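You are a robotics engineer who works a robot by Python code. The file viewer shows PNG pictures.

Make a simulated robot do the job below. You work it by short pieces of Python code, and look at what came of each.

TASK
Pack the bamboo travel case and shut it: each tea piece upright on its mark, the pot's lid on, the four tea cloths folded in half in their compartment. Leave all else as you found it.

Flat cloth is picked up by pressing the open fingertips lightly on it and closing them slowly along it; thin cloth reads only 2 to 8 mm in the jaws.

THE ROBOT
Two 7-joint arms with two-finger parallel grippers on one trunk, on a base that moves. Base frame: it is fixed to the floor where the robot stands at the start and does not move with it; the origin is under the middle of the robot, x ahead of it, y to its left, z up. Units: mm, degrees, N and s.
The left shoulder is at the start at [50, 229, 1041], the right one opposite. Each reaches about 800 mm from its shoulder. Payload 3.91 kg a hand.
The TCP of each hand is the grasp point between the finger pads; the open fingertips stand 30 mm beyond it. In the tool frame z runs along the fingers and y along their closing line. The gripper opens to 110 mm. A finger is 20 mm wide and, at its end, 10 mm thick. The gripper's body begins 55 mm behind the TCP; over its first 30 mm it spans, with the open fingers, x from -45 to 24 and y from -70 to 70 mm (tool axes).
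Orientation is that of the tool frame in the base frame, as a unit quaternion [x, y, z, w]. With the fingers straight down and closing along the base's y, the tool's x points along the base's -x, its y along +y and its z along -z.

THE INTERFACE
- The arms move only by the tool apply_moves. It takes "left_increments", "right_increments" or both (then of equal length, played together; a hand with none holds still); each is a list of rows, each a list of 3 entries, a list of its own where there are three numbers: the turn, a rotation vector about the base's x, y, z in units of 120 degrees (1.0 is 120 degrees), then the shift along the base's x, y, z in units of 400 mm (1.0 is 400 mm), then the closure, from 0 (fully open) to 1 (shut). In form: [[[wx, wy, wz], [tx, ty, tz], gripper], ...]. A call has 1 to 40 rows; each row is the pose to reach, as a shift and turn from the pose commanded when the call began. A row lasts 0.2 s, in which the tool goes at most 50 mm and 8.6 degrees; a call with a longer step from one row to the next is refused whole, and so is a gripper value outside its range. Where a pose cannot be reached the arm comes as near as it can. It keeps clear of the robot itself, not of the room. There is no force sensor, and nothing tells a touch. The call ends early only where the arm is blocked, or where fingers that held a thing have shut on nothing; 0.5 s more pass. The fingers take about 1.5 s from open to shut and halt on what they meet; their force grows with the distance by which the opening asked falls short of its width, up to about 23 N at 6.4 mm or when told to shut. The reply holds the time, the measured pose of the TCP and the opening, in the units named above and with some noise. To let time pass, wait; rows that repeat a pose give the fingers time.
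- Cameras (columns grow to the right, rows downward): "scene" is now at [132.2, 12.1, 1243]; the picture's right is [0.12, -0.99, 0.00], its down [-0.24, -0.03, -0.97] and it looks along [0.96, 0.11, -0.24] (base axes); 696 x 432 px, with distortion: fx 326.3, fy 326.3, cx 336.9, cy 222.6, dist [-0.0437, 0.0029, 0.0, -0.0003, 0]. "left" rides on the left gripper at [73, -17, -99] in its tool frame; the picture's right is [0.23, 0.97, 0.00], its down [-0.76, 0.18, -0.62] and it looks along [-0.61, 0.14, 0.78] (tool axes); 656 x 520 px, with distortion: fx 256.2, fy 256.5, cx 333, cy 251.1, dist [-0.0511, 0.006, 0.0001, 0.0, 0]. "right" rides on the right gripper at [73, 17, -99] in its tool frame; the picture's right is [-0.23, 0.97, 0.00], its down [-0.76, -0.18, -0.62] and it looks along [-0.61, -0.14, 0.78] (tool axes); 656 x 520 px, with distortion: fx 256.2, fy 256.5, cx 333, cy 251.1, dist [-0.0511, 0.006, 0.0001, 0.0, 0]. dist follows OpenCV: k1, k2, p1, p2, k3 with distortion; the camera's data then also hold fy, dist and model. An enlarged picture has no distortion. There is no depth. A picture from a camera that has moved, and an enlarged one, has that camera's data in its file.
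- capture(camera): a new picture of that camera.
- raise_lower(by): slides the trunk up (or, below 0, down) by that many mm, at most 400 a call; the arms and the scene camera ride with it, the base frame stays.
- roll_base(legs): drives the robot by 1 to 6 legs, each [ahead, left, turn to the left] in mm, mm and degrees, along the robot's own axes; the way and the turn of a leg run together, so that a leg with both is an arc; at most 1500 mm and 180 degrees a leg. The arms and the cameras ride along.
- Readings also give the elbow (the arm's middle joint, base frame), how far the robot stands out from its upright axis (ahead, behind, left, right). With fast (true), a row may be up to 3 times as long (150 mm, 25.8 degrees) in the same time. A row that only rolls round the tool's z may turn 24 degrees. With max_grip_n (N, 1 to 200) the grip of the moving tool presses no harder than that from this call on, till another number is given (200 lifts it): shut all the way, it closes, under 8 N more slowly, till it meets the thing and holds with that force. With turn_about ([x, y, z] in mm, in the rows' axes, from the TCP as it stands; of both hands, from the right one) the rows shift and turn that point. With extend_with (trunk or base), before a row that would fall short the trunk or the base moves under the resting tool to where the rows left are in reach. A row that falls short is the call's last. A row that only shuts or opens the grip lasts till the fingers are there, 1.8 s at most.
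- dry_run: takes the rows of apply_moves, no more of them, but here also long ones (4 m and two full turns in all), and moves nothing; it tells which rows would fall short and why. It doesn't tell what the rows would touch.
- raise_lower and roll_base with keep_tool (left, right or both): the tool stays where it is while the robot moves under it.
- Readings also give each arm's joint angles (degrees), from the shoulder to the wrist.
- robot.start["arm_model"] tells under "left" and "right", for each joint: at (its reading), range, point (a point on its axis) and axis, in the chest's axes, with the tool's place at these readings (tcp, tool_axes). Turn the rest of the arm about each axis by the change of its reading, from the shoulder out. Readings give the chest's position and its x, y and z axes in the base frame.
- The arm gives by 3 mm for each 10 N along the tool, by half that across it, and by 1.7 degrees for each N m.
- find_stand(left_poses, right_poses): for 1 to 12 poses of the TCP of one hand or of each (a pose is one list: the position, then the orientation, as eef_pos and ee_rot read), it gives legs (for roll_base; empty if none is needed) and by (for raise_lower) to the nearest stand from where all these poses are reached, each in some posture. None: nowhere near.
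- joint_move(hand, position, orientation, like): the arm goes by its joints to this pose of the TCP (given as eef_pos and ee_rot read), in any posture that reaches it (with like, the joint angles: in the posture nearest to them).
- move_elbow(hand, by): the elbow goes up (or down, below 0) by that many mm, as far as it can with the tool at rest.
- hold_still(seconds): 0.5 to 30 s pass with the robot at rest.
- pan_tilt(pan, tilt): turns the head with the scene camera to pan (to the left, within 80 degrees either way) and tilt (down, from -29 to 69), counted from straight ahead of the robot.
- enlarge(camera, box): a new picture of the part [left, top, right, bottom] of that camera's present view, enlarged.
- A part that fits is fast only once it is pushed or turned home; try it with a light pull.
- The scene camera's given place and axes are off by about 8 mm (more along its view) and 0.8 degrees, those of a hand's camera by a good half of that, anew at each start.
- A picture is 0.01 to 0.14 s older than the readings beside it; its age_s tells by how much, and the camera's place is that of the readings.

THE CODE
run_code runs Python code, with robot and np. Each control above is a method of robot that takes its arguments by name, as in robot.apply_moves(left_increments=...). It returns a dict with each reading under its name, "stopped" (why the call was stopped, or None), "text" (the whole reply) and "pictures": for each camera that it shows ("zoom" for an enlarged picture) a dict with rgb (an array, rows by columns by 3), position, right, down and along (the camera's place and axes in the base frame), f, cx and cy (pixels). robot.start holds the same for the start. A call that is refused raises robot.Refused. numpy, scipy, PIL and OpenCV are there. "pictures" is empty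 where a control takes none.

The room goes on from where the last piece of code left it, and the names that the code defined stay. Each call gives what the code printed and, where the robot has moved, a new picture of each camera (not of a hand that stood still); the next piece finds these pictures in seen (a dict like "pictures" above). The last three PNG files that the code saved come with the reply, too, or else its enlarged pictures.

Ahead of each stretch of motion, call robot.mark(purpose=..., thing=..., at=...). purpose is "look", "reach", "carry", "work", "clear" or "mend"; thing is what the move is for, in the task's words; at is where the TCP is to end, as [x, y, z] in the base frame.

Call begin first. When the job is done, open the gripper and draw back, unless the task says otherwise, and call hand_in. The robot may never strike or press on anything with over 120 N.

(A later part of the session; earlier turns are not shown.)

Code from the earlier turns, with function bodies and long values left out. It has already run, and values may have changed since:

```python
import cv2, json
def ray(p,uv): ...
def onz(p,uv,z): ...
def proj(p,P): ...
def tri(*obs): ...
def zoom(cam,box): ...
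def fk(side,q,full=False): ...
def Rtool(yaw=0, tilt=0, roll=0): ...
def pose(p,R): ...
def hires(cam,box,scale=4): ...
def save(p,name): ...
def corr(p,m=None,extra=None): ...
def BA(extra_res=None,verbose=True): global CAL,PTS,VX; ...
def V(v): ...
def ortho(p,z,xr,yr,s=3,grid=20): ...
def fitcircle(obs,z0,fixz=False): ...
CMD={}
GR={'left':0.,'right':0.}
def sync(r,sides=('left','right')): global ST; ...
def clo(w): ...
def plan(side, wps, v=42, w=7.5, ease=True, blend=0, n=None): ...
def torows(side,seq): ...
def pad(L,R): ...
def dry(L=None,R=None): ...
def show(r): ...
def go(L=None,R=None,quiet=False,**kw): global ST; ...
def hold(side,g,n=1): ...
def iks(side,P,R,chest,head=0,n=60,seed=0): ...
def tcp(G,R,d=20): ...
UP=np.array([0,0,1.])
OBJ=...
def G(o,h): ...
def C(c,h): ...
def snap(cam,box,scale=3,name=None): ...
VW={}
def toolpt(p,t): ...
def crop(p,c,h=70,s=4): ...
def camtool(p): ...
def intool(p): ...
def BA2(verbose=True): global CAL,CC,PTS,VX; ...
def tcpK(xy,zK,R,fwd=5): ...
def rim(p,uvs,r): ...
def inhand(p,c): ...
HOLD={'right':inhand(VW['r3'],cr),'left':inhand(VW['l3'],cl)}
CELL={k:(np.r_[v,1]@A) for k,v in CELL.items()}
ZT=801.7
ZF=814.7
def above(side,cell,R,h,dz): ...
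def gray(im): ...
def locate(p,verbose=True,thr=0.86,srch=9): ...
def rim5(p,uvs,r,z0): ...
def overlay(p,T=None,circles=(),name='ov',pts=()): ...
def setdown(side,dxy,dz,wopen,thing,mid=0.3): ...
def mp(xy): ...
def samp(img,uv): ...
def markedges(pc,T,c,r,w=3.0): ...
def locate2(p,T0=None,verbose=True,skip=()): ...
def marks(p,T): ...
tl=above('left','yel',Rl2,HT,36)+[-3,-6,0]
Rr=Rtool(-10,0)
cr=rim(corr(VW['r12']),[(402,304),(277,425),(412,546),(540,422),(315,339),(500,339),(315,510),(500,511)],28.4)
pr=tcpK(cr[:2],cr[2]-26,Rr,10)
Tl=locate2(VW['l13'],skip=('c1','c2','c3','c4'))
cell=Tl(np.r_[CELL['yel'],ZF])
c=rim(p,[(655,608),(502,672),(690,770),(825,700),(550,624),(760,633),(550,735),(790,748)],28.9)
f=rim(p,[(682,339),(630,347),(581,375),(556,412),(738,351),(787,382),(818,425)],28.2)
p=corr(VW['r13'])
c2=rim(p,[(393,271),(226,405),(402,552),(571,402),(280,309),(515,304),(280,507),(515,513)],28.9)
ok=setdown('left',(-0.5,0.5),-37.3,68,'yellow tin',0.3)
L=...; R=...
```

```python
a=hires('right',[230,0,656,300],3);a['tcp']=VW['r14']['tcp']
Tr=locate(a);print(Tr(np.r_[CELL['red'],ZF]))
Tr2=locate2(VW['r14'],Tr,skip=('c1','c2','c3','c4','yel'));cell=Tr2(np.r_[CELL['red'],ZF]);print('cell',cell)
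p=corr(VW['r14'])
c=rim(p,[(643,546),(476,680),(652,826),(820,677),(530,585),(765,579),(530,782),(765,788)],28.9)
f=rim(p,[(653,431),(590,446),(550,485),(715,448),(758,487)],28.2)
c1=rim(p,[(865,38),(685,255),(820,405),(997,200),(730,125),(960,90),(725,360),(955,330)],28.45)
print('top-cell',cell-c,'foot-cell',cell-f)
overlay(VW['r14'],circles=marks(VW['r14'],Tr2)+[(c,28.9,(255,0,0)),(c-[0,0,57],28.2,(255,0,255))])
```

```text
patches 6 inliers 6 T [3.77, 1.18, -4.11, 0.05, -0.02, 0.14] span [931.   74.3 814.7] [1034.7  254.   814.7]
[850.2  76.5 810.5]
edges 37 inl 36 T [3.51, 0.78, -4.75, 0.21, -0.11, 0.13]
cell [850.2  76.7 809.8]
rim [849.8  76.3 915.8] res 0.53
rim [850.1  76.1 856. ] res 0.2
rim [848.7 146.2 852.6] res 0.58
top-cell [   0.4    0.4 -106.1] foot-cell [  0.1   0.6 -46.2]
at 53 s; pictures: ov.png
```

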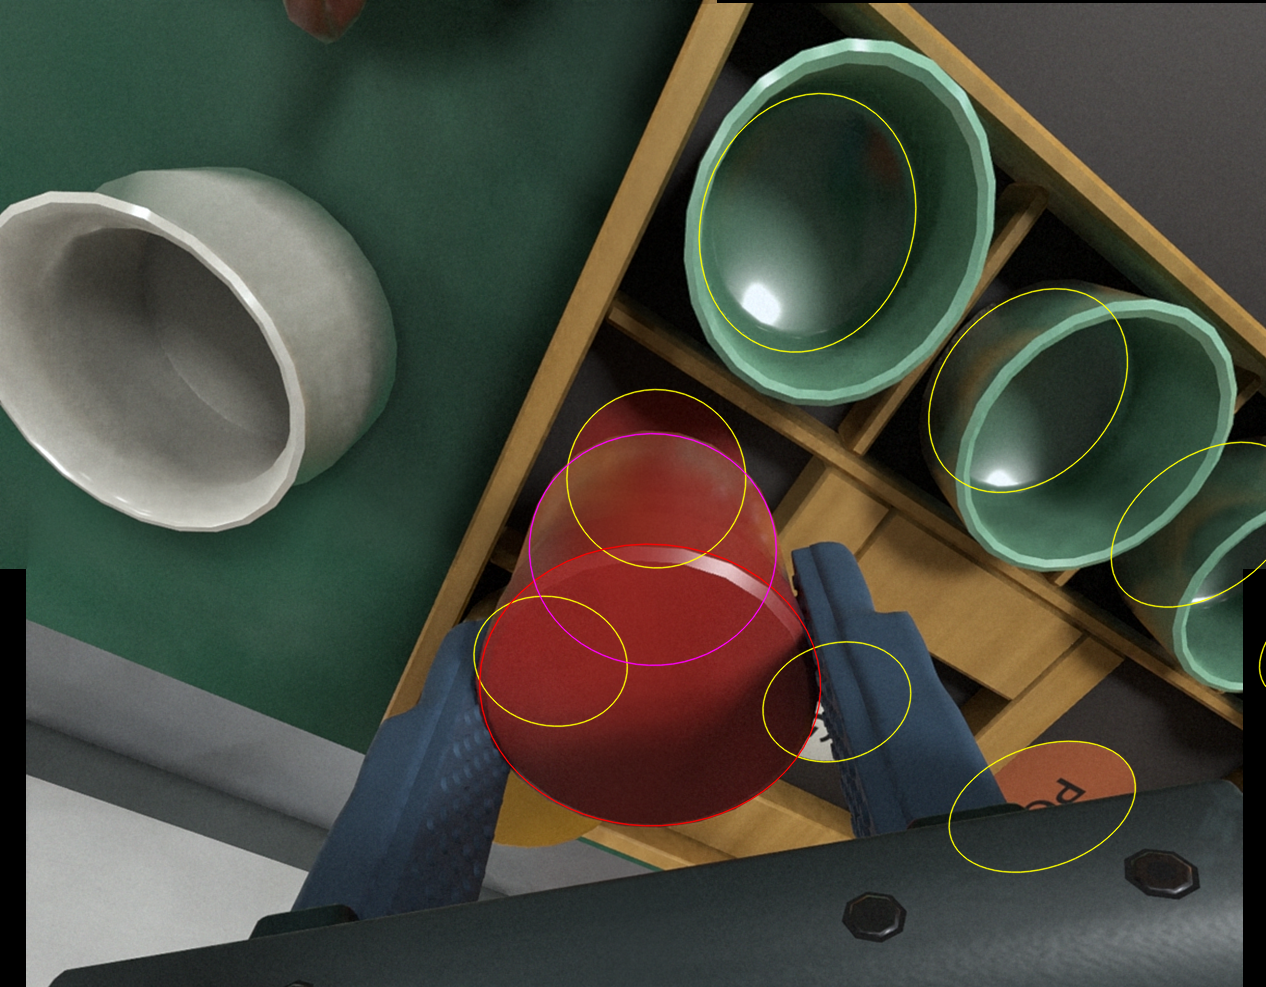

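```python
ok=setdown('right',(0.2,0.5),-49,68,'red tin',0.3)
def profile(p,c,zr=(795,880),w=70,s=6):
    # resample the picture on a vertical plane through c facing the camera
    o=p['position'];d=np.r_[c[:2],0]-np.r_[o[:2],0];d/=np.linalg.norm(d);e=np.array([d[1],-d[0],0])
    zs_=np.arange(zr[1],zr[0],-1/s);us=np.arange(-w,w,1/s);Z_,U=np.meshgrid(zs_,us,indexing='ij')
    P=np.r_[c[:2],0]+U.reshape(-1,1)*e+Z_.reshape(-1,1)*UP
    uv=proj(p,P).reshape(len(zs_),len(us),2).astype(np.float32);im=cv2.remap(p['rgb'],uv[...,0],uv[...,1],cv2.INTER_CUBIC);ov=im.copy()
    for z in range(800,zr[1],10): cv2.line(ov,(0,int((zr[1]-z)*s)),(im.shape[1],int((zr[1]-z)*s)),(255,255,255));cv2.putText(im,str(z),(2,int((zr[1]-z)*s)),0,.45,(255,255,0))
    for u in range(-w+10,w,10): cv2.line(ov,(int((u+w)*s),0),(int((u+w)*s),im.shape[0]),(255,255,255));cv2.putText(im,str(u),(int((u+w)*s),12),0,.45,(255,255,0))
    return cv2.addWeighted(ov,.3,im,.7,0)
save(np.vstack([profile(V('zs'),np.array(OBJ['jug'])),profile(V('zs'),np.array(OBJ['pot']))]),'prof')
```

```text
left [ 799.8  539.9 1010. ] err [-0.2 -0.1  0. ] [-0.1  0.1 -0.1] w 62.0 q [112.9, 81.9, -122.6, 136.0, 73.7, -76.1, 68.9] el [624.9, 804.1, 1245.2]
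right [849.3  77.  874. ] err [0.1 0.5 0.4] [ 0.1 -0.   0.2] w 56.6 q [56.5, 26.0, -70.6, 82.4, -119.7, 88.9, -96.9] el [603.0, -95.9, 1079.1]
t 54.2 chest [396.7, 309.9, 1231.8] stopped None
left [ 799.8  539.9 1010.1] err [-0.2 -0.1  0.1] [-0.1 -0.1 -0.1] w 62.0 q [112.9, 81.9, -122.6, 136.0, 73.7, -76.1, 68.9] el [624.9, 804.1, 1245.2]
right [849.   76.6 873.9] err [-0.2  0.1  0.3] [ 0.1 -0.  -0.3] w 67.5 q [56.5, 26.1, -70.6, 82.4, -119.8, 88.9, -96.4] el [603.0, -95.9, 1079.1]
t 54.8 chest [396.7, 309.9, 1231.9] stopped None
at 55 s; pictures: scene, right, prof.png
```

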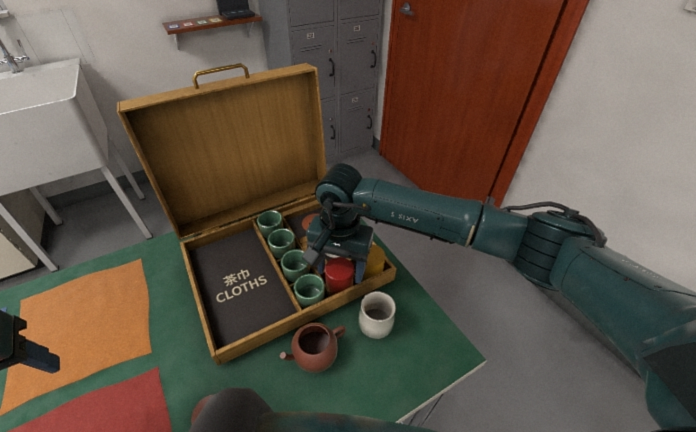

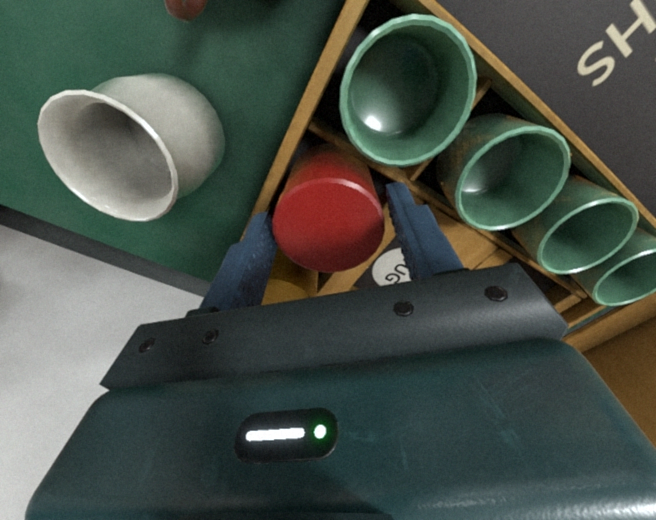

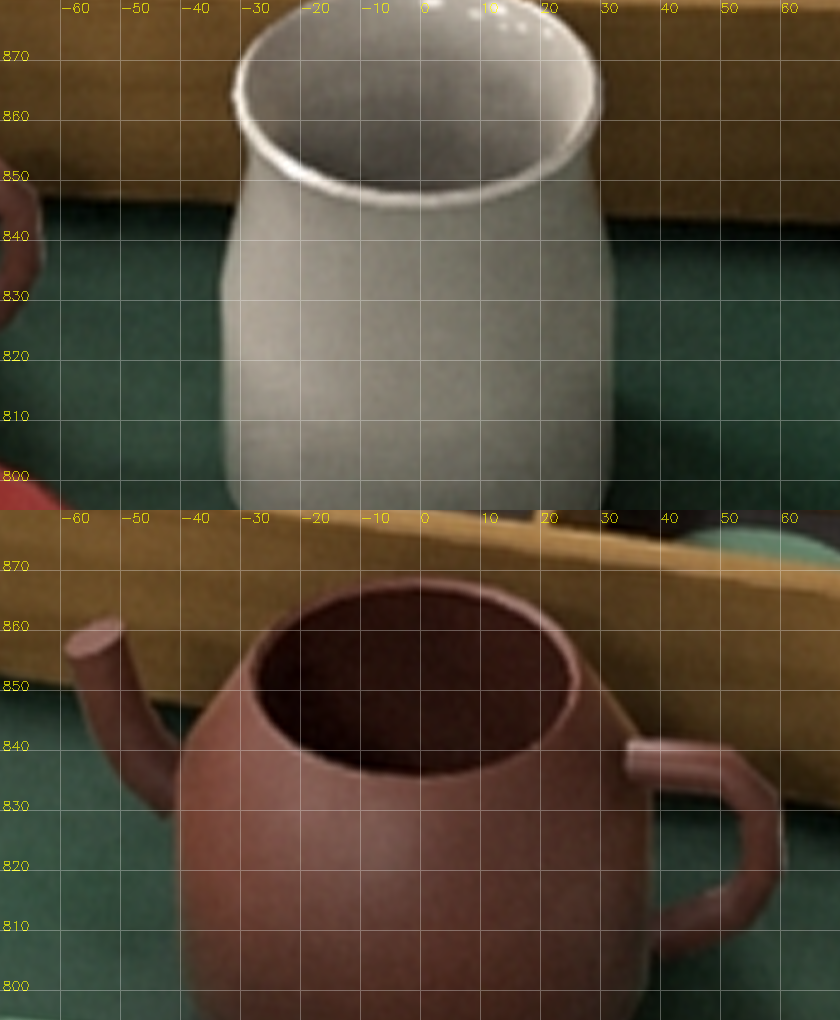

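```python
Rr=Rtool(-25,5);pr=tcpK(np.array(OBJ['jug'])+[1.5,1.5],ZT-3+24,Rr,9)
R=plan('right',[(CMD['right'][0]+[0,0,55],),(pr+[10,0,78],Rr,clo(83)),(pr+55*UP,)],v=30,blend=0.6)
robot.mark(purpose='reach',thing='jug',at=[float(a) for a in pr])
r=go(R=R)
a=snap('right',[200,60,470,330],3,'r15')
```

```text
left [ 799.8  540.  1010. ] err [-0.2  0.   0. ] [-0.2  0.1 -0.1] w 62.0 q [112.9, 81.9, -122.6, 136.0, 73.7, -76.2, 68.9] el [624.9, 804.1, 1245.2]
right [741.3  57.9 908.2] err [-0.1 -0.1 -0.3] [-0.1 -0.1  0. ] w 83.1 q [52.7, 44.3, -72.3, 115.7, -122.6, 91.4, -101.7] el [534.0, -165.1, 1094.1]
t 56.9 chest [396.7, 309.9, 1231.7] stopped None
at 57 s; pictures: scene, right, r15.png
```

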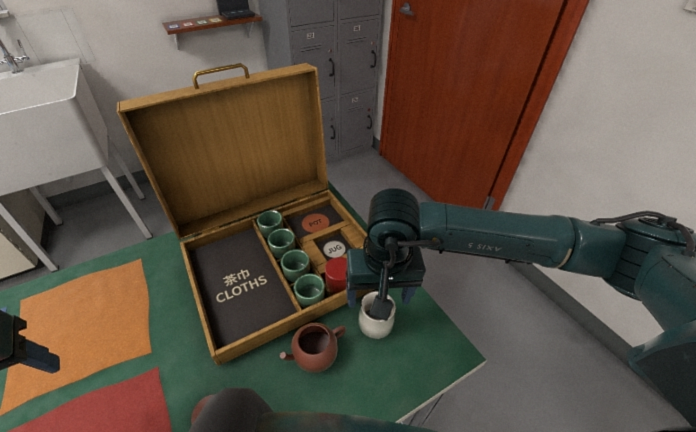

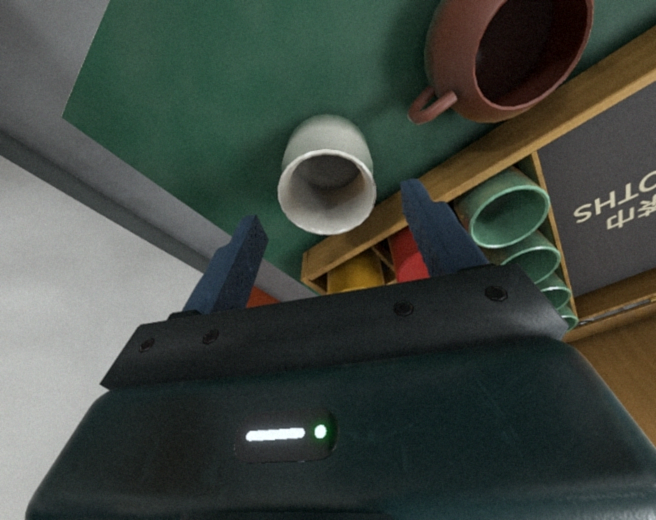

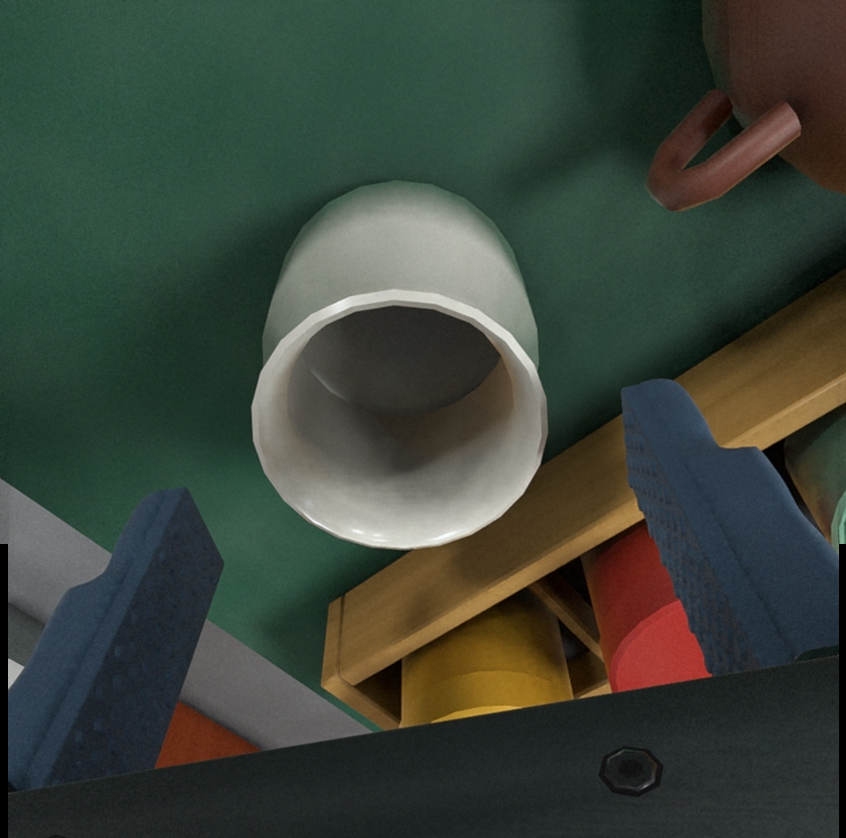

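```python
p=corr(VW['r15']);cj=rim(p,[(395,290),(251,415),(405,549),(548,420),(295,325),(503,328),(295,511),(505,513)],30.4)
print('table there', tri((p,(323,686)),(V('HR'),(341,734))), onz(p,(321,685),838))
pr=tcpK(cj[:2],cj[2]-64+24,Rr,9)
robot.mark(purpose='reach',thing='jug',at=[float(a) for a in pr])
r=go(R=plan('right',[(pr+40*UP,),(pr,)],v=16)+[(pr,Rr,clo(52))])
a=snap('right',[200,100,470,330],3,'r16')
```

```text
rim [742.1  57.9 863.1] res 0.32
table there (array([811.6, -35.4, 834.9]), [2.0, 2.0]) [809.2 -31.  838. ]
left [ 799.8  539.9 1010.1] err [-0.2 -0.1  0.1] [-0.1 -0.1 -0.1] w 62.0 q [112.9, 81.9, -122.6, 136.0, 73.7, -76.2, 68.9] el [624.9, 804.1, 1245.2]
right [740.5  58.8 853.8] err [-0.1  0.2 -0. ] [-0.1 -0.   0. ] w 63.2 q [48.3, 42.9, -75.9, 110.3, -128.2, 84.8, -102.9] el [527.1, -158.1, 1075.9]
t 59.1 chest [396.7, 309.9, 1231.7] stopped None
at 59 s; pictures: scene, right, r16.png
```

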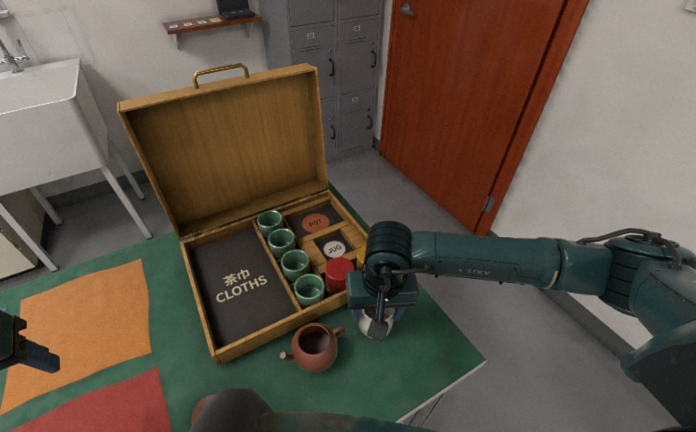

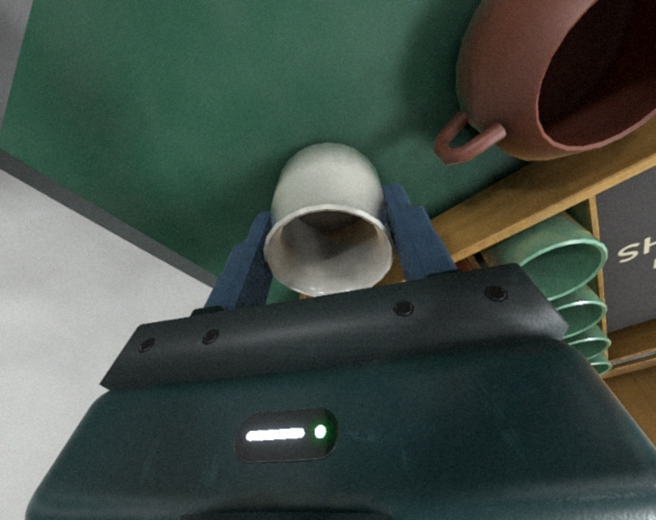

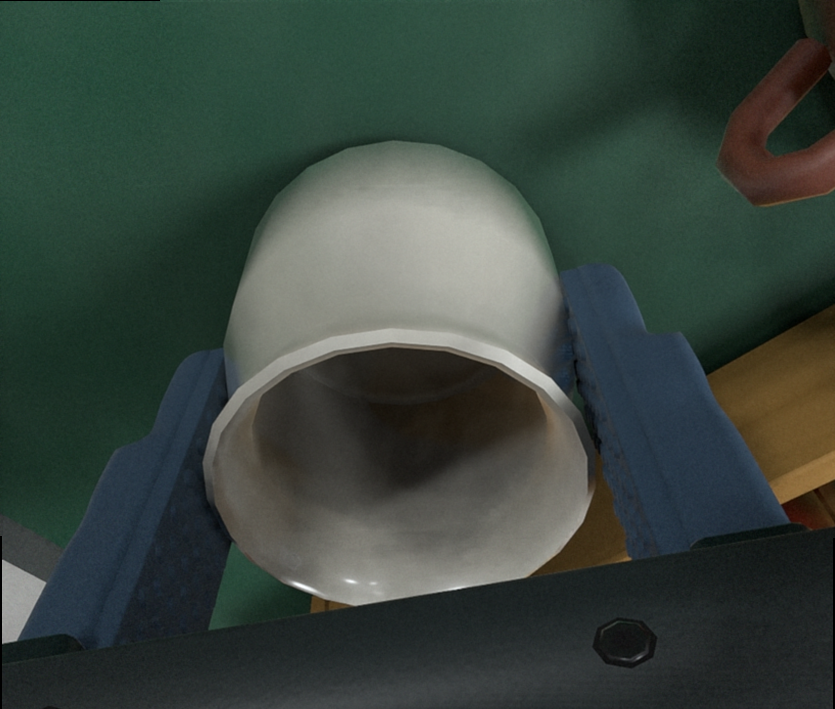

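```python
c=rim(corr(VW['r16']),[(395,328),(203,465),(596,455),(260,366),(540,371),(265,571),(555,555)],30.4)
HOLD['right']=inhand(VW['r16'],c);HJ=64
Rr2=Rtool(-3,5);tr=above('right','jug',Rr2,HJ,33)+[5,1.3,-5.5]
R=plan('right',[(pr+[0,0,65],),(pr+[35,0,98],),(tr+[-15,0,58],Rr2),(tr+[0,0,30],),(tr,)],v=28,blend=0.6)
r=dry(R=R+[(tr-34*UP,Rr2,R[-1][2])])
if 'every row' in r['text']:
    robot.mark(purpose='carry',thing='jug',at=[float(a) for a in tr-33*UP])
    r=go(R=R)
    a=snap('right',[180,0,656,310],3,'r17')
```

```text
rim [741.9  58.6 862.4] res 0.41
every row is in reach
left [ 799.8  539.9 1010. ] err [-0.2 -0.1  0. ] [-0.1 -0.1 -0.1] w 62.0 q [112.9, 81.9, -122.6, 136.0, 73.7, -76.1, 68.9] el [624.9, 803.8, 1246.0]
right [941.1  43.3 898. ] err [0.1 0.1 0.4] [-0.2  0.1 -0.2] w 63.2 q [66.7, 18.3, -73.7, 58.7, -115.7, 81.4, -151.5] el [647.1, -65.1, 1117.8]
t 62.4 chest [396.7, 309.9, 1232.0] stopped None
at 62 s; pictures: scene, right, r17.png
```

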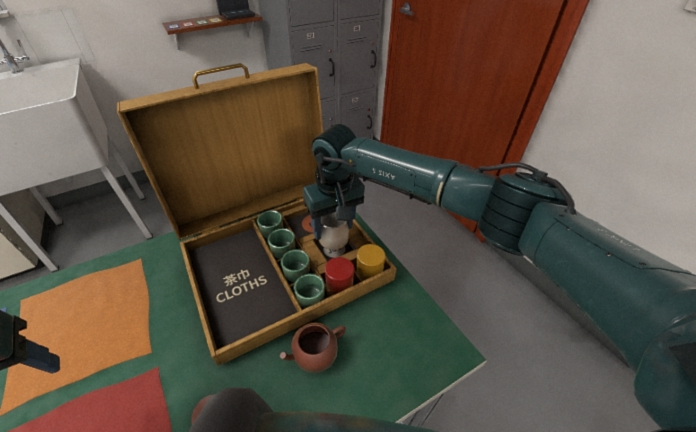

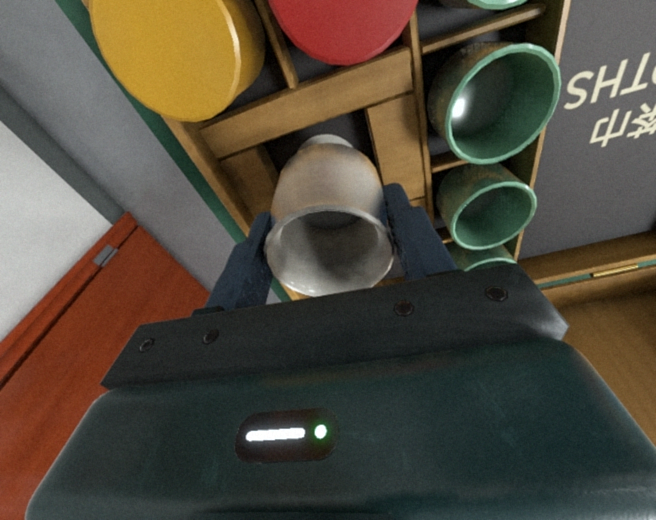

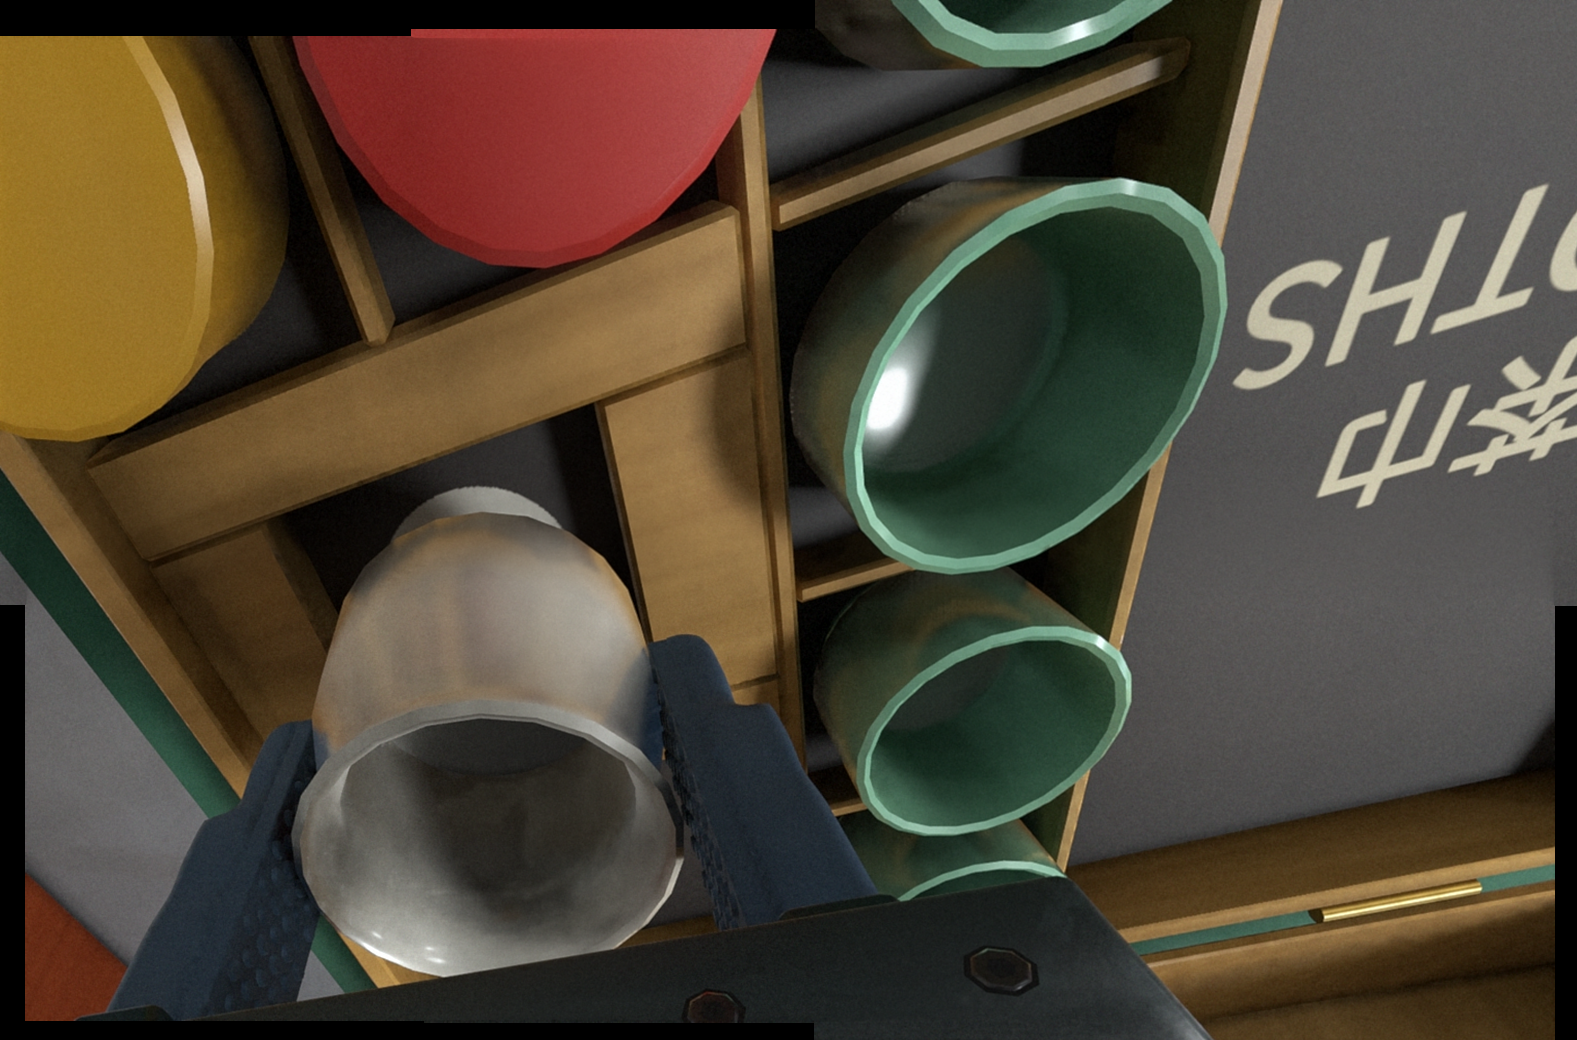

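```python
p=corr(VW['r17'])
Tr=locate(VW['r17']);print(Tr(np.r_[CELL['jug'],ZF]))
Tr2=locate2(VW['r17'],Tr,skip=('c1','c2','c3','c4','yel','red','pot'));cell=Tr2(np.r_[CELL['jug'],ZF]);print('cell',cell)
for z in (826,828,830):
    a_,b_=onz(p,(603,404),z),onz(p,(263,521),z);e_=onz(p,(742,213),z);g_=onz(p,(91,463),z);print(z,a_,b_,np.linalg.norm(a_-b_),np.linalg.norm(e_-g_))
print(mp([905.5,78.5]),mp([906.8,5.5]))
c=rim(p,[(484,699),(293,836),(684,826),(350,737),(630,743),(355,943),(645,925)],30.4)
print('top-cell',cell-c)
overlay(VW['r17'],circles=marks(VW['r17'],Tr2)+[(c,30.4,(255,0,0)),(c-[0,0,55],32.3,(255,0,255))],pts=[Tr2(np.r_[mp(q),ZF+19]) for q in ([905.5,78.5],[906.8,5.5],[883,106.5],[886,-25])])
```

```text
patches 8 inliers 5 T [5.21, -3.19, -4.22, 0.08, 0.06, 0.39] span [931.  215.  814.7] [965.  254.  814.7]
[942.5  39.8 810.4]
edges 22 inl 20 T [3.81, 0.02, -0.43, -0.0, -0.04, 0.0]
cell [941.2  42.3 814.3]
826 [906.3  78.4 826. ] [906.9   4.8 826. ] 73.56711116102174 129.1017125844598
828 [905.8  78.3 828. ] [906.4   5.6 828. ] 72.68156775287132 127.54768703206494
830 [905.2  78.2 830. ] [905.8   6.4 830. ] 71.79602434472089 125.9936614796701
[900.3  79.3] [901.4   6.6]
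rim [943.1  43.3 906.3] res 0.36
top-cell [ -1.8  -1.  -92. ]
at 62 s; pictures: ov.png
```

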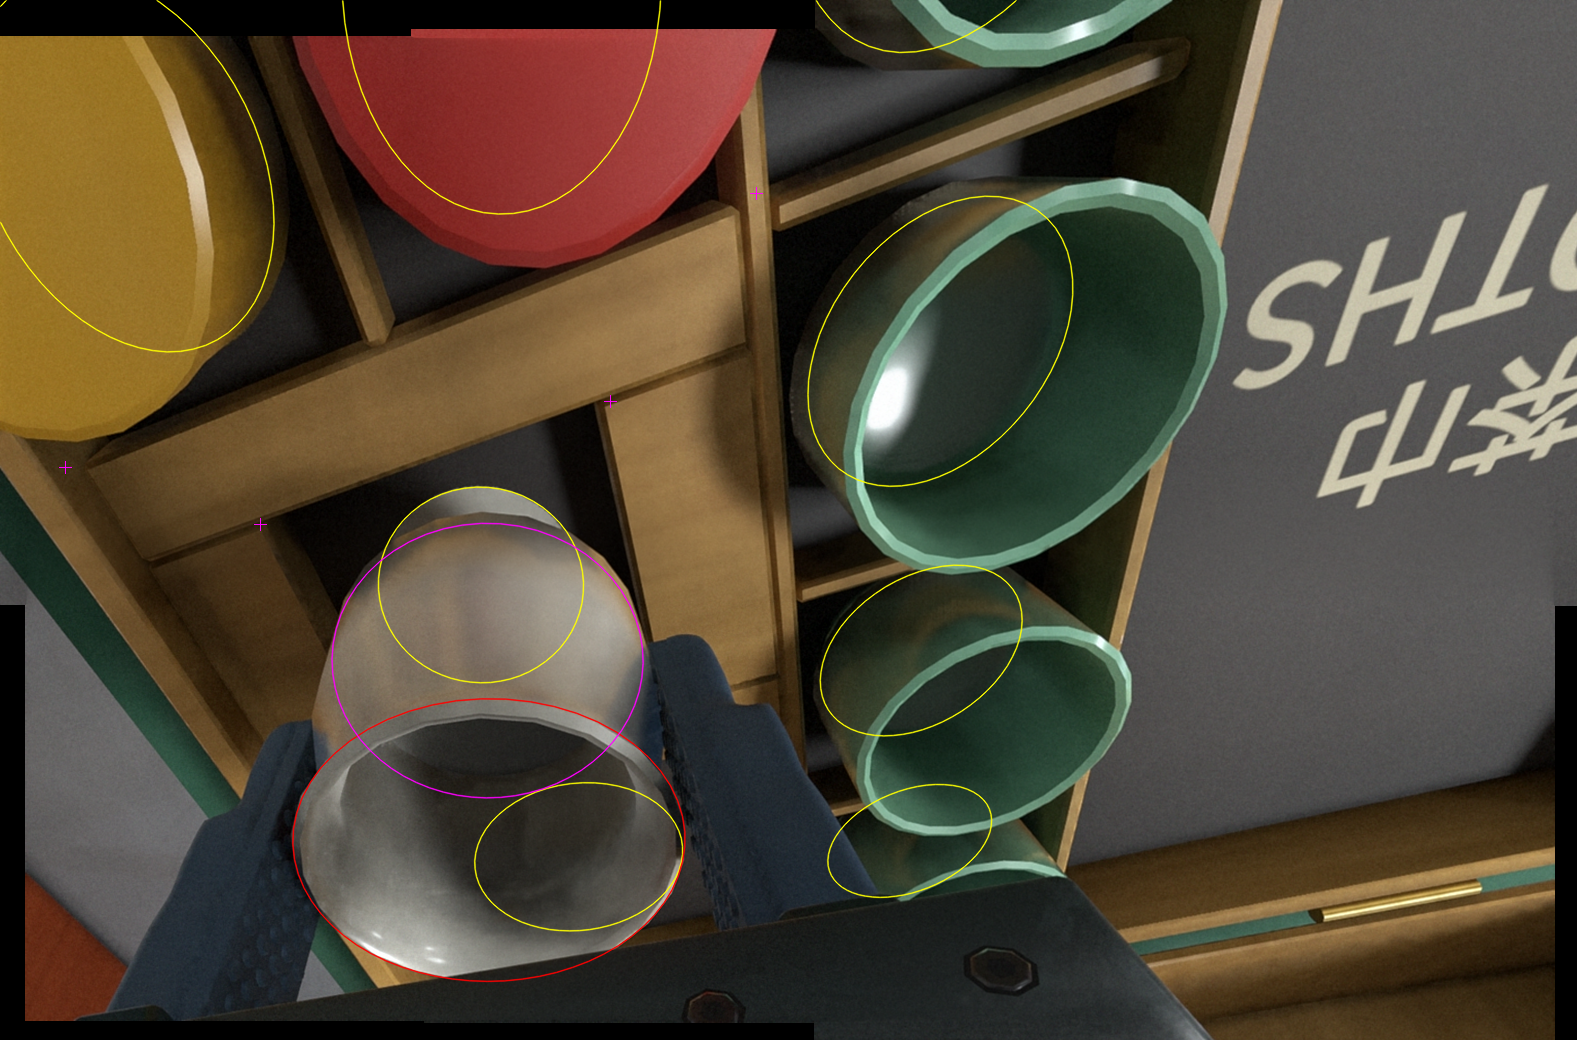

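```python
ok=setdown('right',(-0.7,-0.8),-33,76,'jug',0.3)
Rr=Rtool(-90,0);pr=tcpK(np.array(OBJ['pot'])+[0,2],ZT-3+22.5,Rr,10);print(pr)
R=plan('right',[(CMD['right'][0]+[0,0,62],),(pr+[90,-60,100],Rtool(-50,2),clo(90)),(pr+[10,-5,80],Rr,clo(100)),(pr+50*UP,)],v=36,blend=0.7)
r=dry(R=R+[(pr,Rr,R[-1][2])])
if ok and 'every row' in r['text']:
    robot.mark(purpose='reach',thing='pot',at=[float(a) for a in pr])
    r=go(R=R)
    a=snap('right',[170,20,500,330],3,'r18')
```

```text
left [ 799.7  539.9 1010.1] err [-0.3 -0.1  0.1] [-0.1 -0.1 -0.1] w 62.0 q [112.9, 81.9, -122.6, 136.0, 73.7, -76.1, 68.9] el [624.9, 803.8, 1246.0]
right [940.   42.3 865.1] err [-0.4 -0.2  0.1] [-0.2  0.1 -0.2] w 63.2 q [64.4, 16.8, -74.9, 54.8, -116.6, 77.4, -153.0] el [645.1, -56.0, 1105.9]
t 63.9 chest [396.6, 309.9, 1232.0] stopped None
left [ 799.7  539.9 1010. ] err [-0.3 -0.1  0. ] [-0.1 -0.1 -0.1] w 62.0 q [112.9, 81.9, -122.6, 136.0, 73.7, -76.1, 68.9] el [625.0, 804.0, 1245.0]
right [940.   42.4 865.1] err [-0.4 -0.1  0.1] [-0.3  0.1 -0.2] w 76.0 q [64.4, 16.8, -74.9, 54.8, -116.6, 77.4, -153.0] el [645.1, -56.0, 1105.9]
t 64.4 chest [396.6, 309.9, 1232.0] stopped None
[745.  183.2 851.2]
every row is in reach
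left [ 799.8  539.9 1010.2] err [-0.2 -0.1  0.2] [-0.1 -0.1 -0.1] w 62.0 q [113.0, 81.9, -122.6, 136.0, 73.8, -76.2, 68.8] el [625.0, 804.0, 1245.0]
right [745.  183.7 901.5] err [-0.   0.5  0.3] [ 0.1  0.2 -0. ] w 99.5 q [55.0, 23.3, -77.4, 107.3, -121.1, 96.6, -24.6] el [606.0, -82.1, 1067.0]
t 68.0 chest [396.7, 309.9, 1231.5] stopped None
at 68 s; pictures: scene, right, r18.png
```

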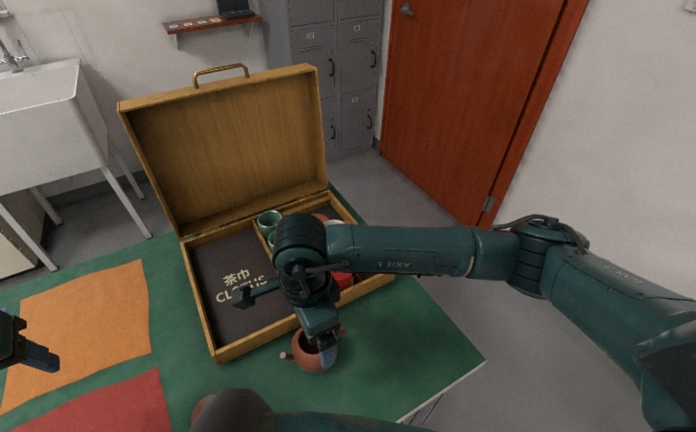

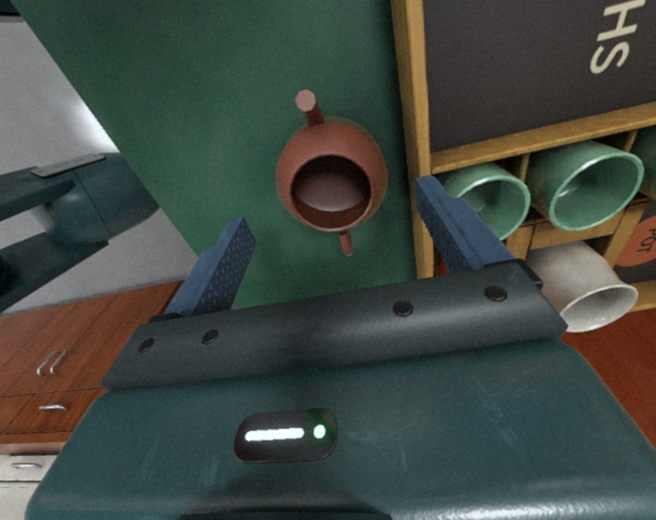

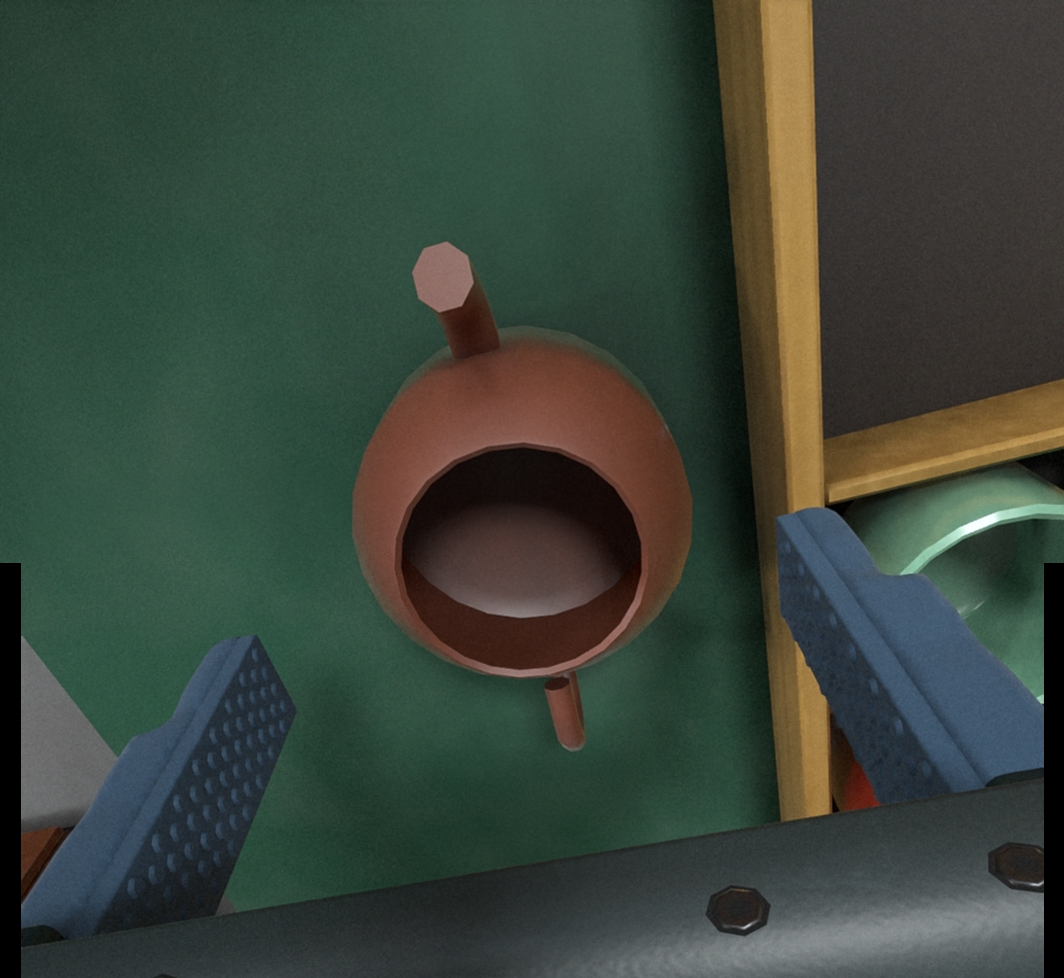

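```python
p=corr(VW['r18']);cp=rim(p,[(520,443),(396,552),(525,676),(648,552),(430,476),(610,474),(432,640),(612,641)],27.4)
print('spout',onz(p,(443,276),cp[2]-3.5),'handle',onz(p,(571,747),cp[2]-22))
print('belly',onz(p,(352,515),826),onz(p,(693,510),826))
print('wall outer top',onz(p,(775,200),837.5),onz(p,(785,450),837.5))
pt=corr(intool(VW['r18']))
for uv in [(777,517),(822,508),(852,530),(882,574),(917,573),(965,620),(1035,700)]:
    o,d=ray(pt,uv);print(uv,o+d*(10-o[0])/d[0]-[0,99.5/2,0])
```

```text
rim [746.7 184.6 848.3] res 0.27
spout [746.3 241.3 844.8] handle [744.4 116.1 826.3]
belly [708.  197.6 826. ] [787.  179.7 826. ]
wall outer top [805.7 237.7 837.5] [805.8 193.2 837.5]
(777, 517) [10.   0.1 29.6]
(822, 508) [10.   7.7 29.2]
(852, 530) [10.   9.4 18.8]
(882, 574) [10.   8.7  3.3]
(917, 573) [10.  13.   1.5]
(965, 620) [ 10.   13.7 -12.4]
(1035, 700) [ 10.   13.6 -30.3]
at 68 s; pictures: none, as the robot has not moved
```

```python
pr=tcpK([746.9,184.6],cp[2]-51+22.5,Rr,10)
robot.mark(purpose='reach',thing='pot',at=[float(a) for a in pr])
seq=plan('right',[(pr+38*UP,None,clo(90)),(pr,)],v=11);seq=[(p_,R_,clo(90)) for p_,R_,g in seq]
r=go(R=seq+[(pr,Rr,clo(66))])
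a=snap('right',[170,50,500,330],3,'r19')
```

```text
left [ 799.7  539.9 1010.1] err [-0.3 -0.1  0.1] [-0.1 -0.1 -0.1] w 62.0 q [112.9, 81.9, -122.6, 136.0, 73.8, -76.2, 68.8] el [625.0, 804.0, 1245.0]
right [746.7 184.9 849.5] err [-0.2  0.3 -0.3] [0.1 0.2 0.1] w 75.7 q [51.4, 22.5, -81.0, 101.5, -125.8, 90.2, -27.2] el [596.0, -74.9, 1049.9]
t 70.5 chest [396.6, 309.9, 1231.5] stopped None
at 71 s; pictures: scene, right, r19.png
```

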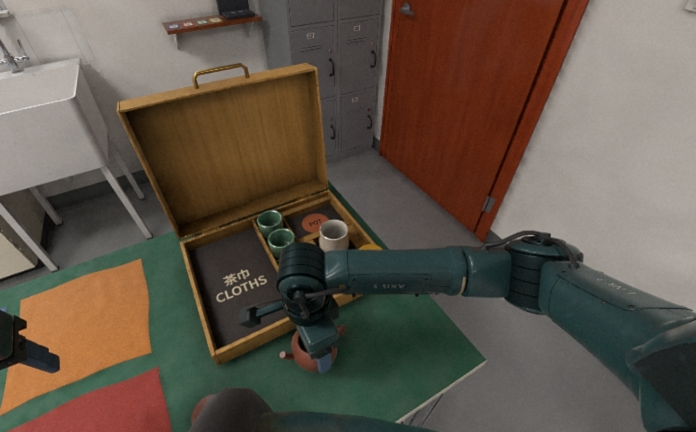

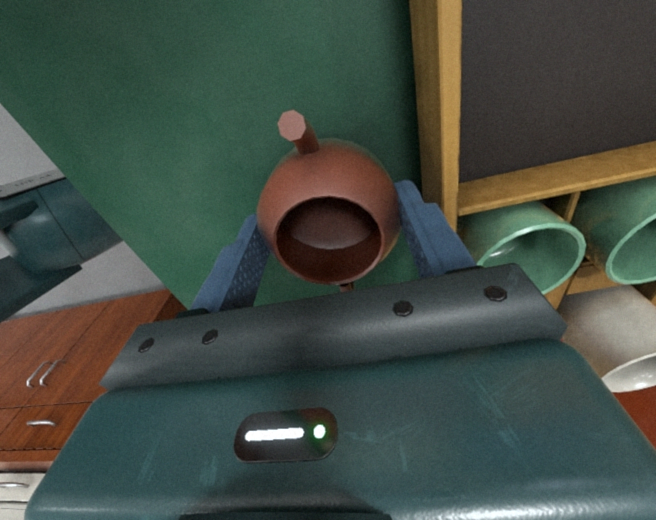

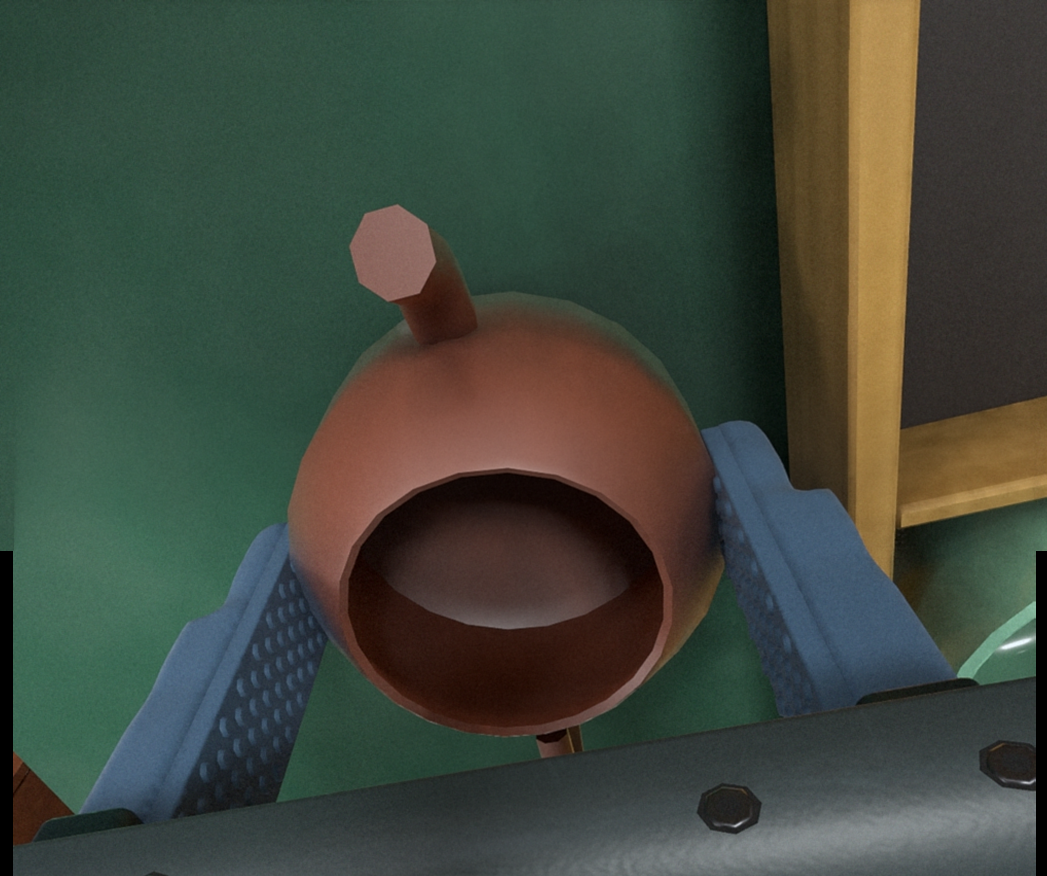

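```python
c=rim(corr(VW['r19']),[(505,468),(339,600),(510,737),(673,602),(385,510),(625,509),(385,697),(625,698)],27.4)
HOLD['right']=inhand(VW['r19'],c);print(onz(corr(VW['r19']),(393,252),c[2]-3.5)-c)
robot.mark(purpose='carry',thing='pot',at=[1040,45,862])
r=go(R=plan('right',[(pr+[0,0,50],),(pr+[25,-60,105],)],v=28,blend=0.8))
r=robot.roll_base(legs=[[42,9,12.9]]);sync(r);show(r);print(r['robot x, y, heading'])
```

```text
rim [747.1 184.2 848.9] res 0.33
[-0.2 56.6 -3.5]
left [ 799.8  539.9 1010. ] err [-0.2 -0.1  0. ] [-0.1  0.1 -0.1] w 62.0 q [113.0, 81.9, -122.6, 136.0, 73.8, -76.2, 68.8] el [624.9, 805.0, 1245.0]
right [772.  124.4 954.7] err [ 0.1 -0.2 -0.1] [-0.   0.2 -0. ] w 75.7 q [61.2, 30.7, -71.9, 107.8, -112.7, 99.4, -31.8] el [599.9, -118.0, 1104.0]
t 72.3 chest [396.7, 309.9, 1231.5] stopped None
left [ 794.9  573.  1010.2] err [0. 0. 0.] [0. 0. 0.] w 62.0 q [113.0, 81.9, -122.6, 136.0, 73.8, -76.2, 68.8] el [599.0, 821.9, 1245.1]
right [801.8 156.9 954.7] err [0. 0. 0.] [0. 0. 0.] w 75.7 q [61.2, 30.6, -72.0, 107.8, -112.7, 99.4, -31.8] el [650.9, -99.0, 1103.9]
t 75.0 chest [412.5, 310.2, 1231.3] stopped stopped in leg 1: the robot was blocked (the scanner: something stands in the base's way); the commanded pose is now the measured one
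[415.8, 311.3, -8.5]
at 75 s; pictures: scene, right, left
```

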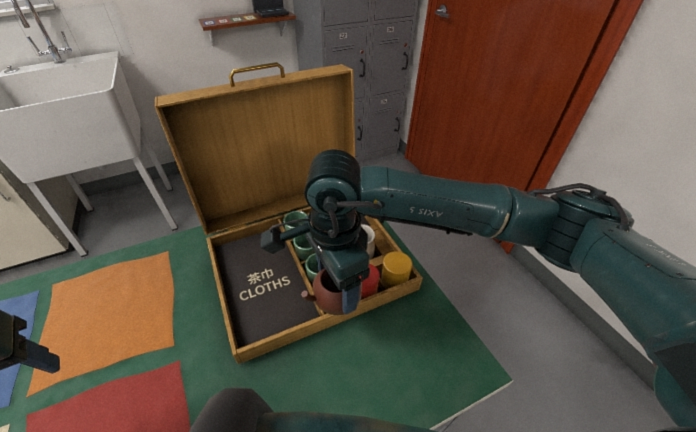

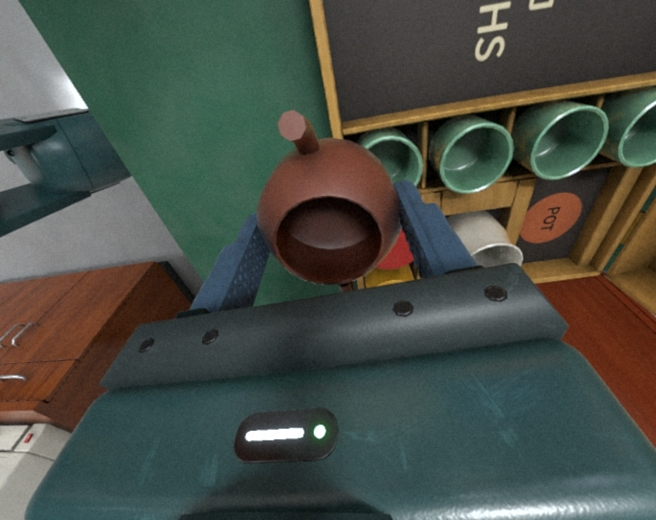

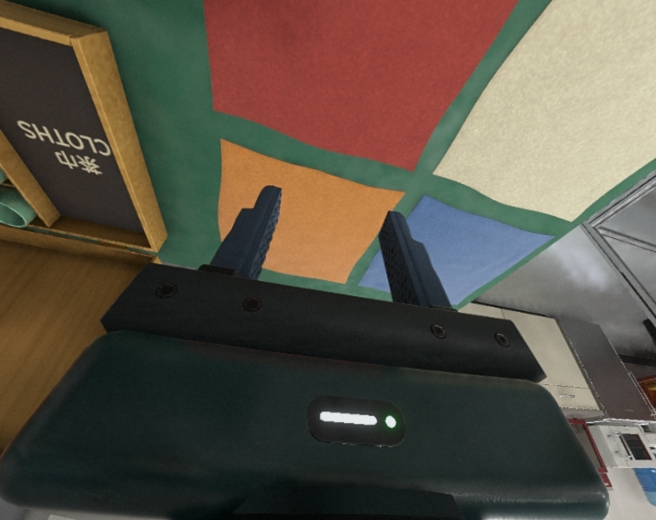

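```python
robot.mark(purpose='carry',thing='pot',at=[1040,45,862])
r=robot.roll_base(legs=[[0,0,11.5]]);sync(r);show(r);print(r['robot x, y, heading'])
if not r['stopped']:
    r=robot.raise_lower(by=-140,keep_tool='both');sync(r);show(r)
    Rr2=Rtool(-88.8,0);tr=above('right','pot',Rr2,51,34)+[6.5,1,-5.5]
    R=plan('right',[(tr+[-60,25,62],Rr2),(tr+[0,0,45],),(tr,)],v=26,blend=0.6)
    r=dry(R=R+[(tr-35*UP,Rr2,R[-1][2])]);print(tr)
```

```text
left [ 733.6  645.7 1010. ] err [0. 0. 0.] [0. 0. 0.] w 62.0 q [113.0, 82.0, -122.6, 136.0, 73.7, -76.1, 68.8] el [490.9, 850.1, 1245.0]
right [824.5 239.9 954.8] err [0. 0. 0.] [0. 0. 0.] w 75.7 q [61.2, 30.6, -72.0, 107.7, -112.7, 99.5, -31.8] el [729.1, -42.0, 1104.1]
t 76.0 chest [412.3, 311.0, 1231.5] stopped None
[410.2, 312.9, 3.3]
left [ 734.   645.4 1011. ] err [0. 0. 0.] [0. 0. 0.] w 62.0 q [129.6, 79.8, -108.5, 132.5, 97.8, -95.5, 64.5] el [491.9, 847.0, 1136.3]
right [825.  239.5 955.4] err [0. 0. 0.] [0. 0. 0.] w 75.7 q [74.6, 27.8, -62.0, 109.2, -96.7, 113.7, -26.4] el [758.2, -28.0, 1028.0]
t 78.6 chest [412.7, 310.2, 1093.8] stopped None
every row is in reach
[1041.1   45.7  894.8]
at 79 s; pictures: scene, right, left
```

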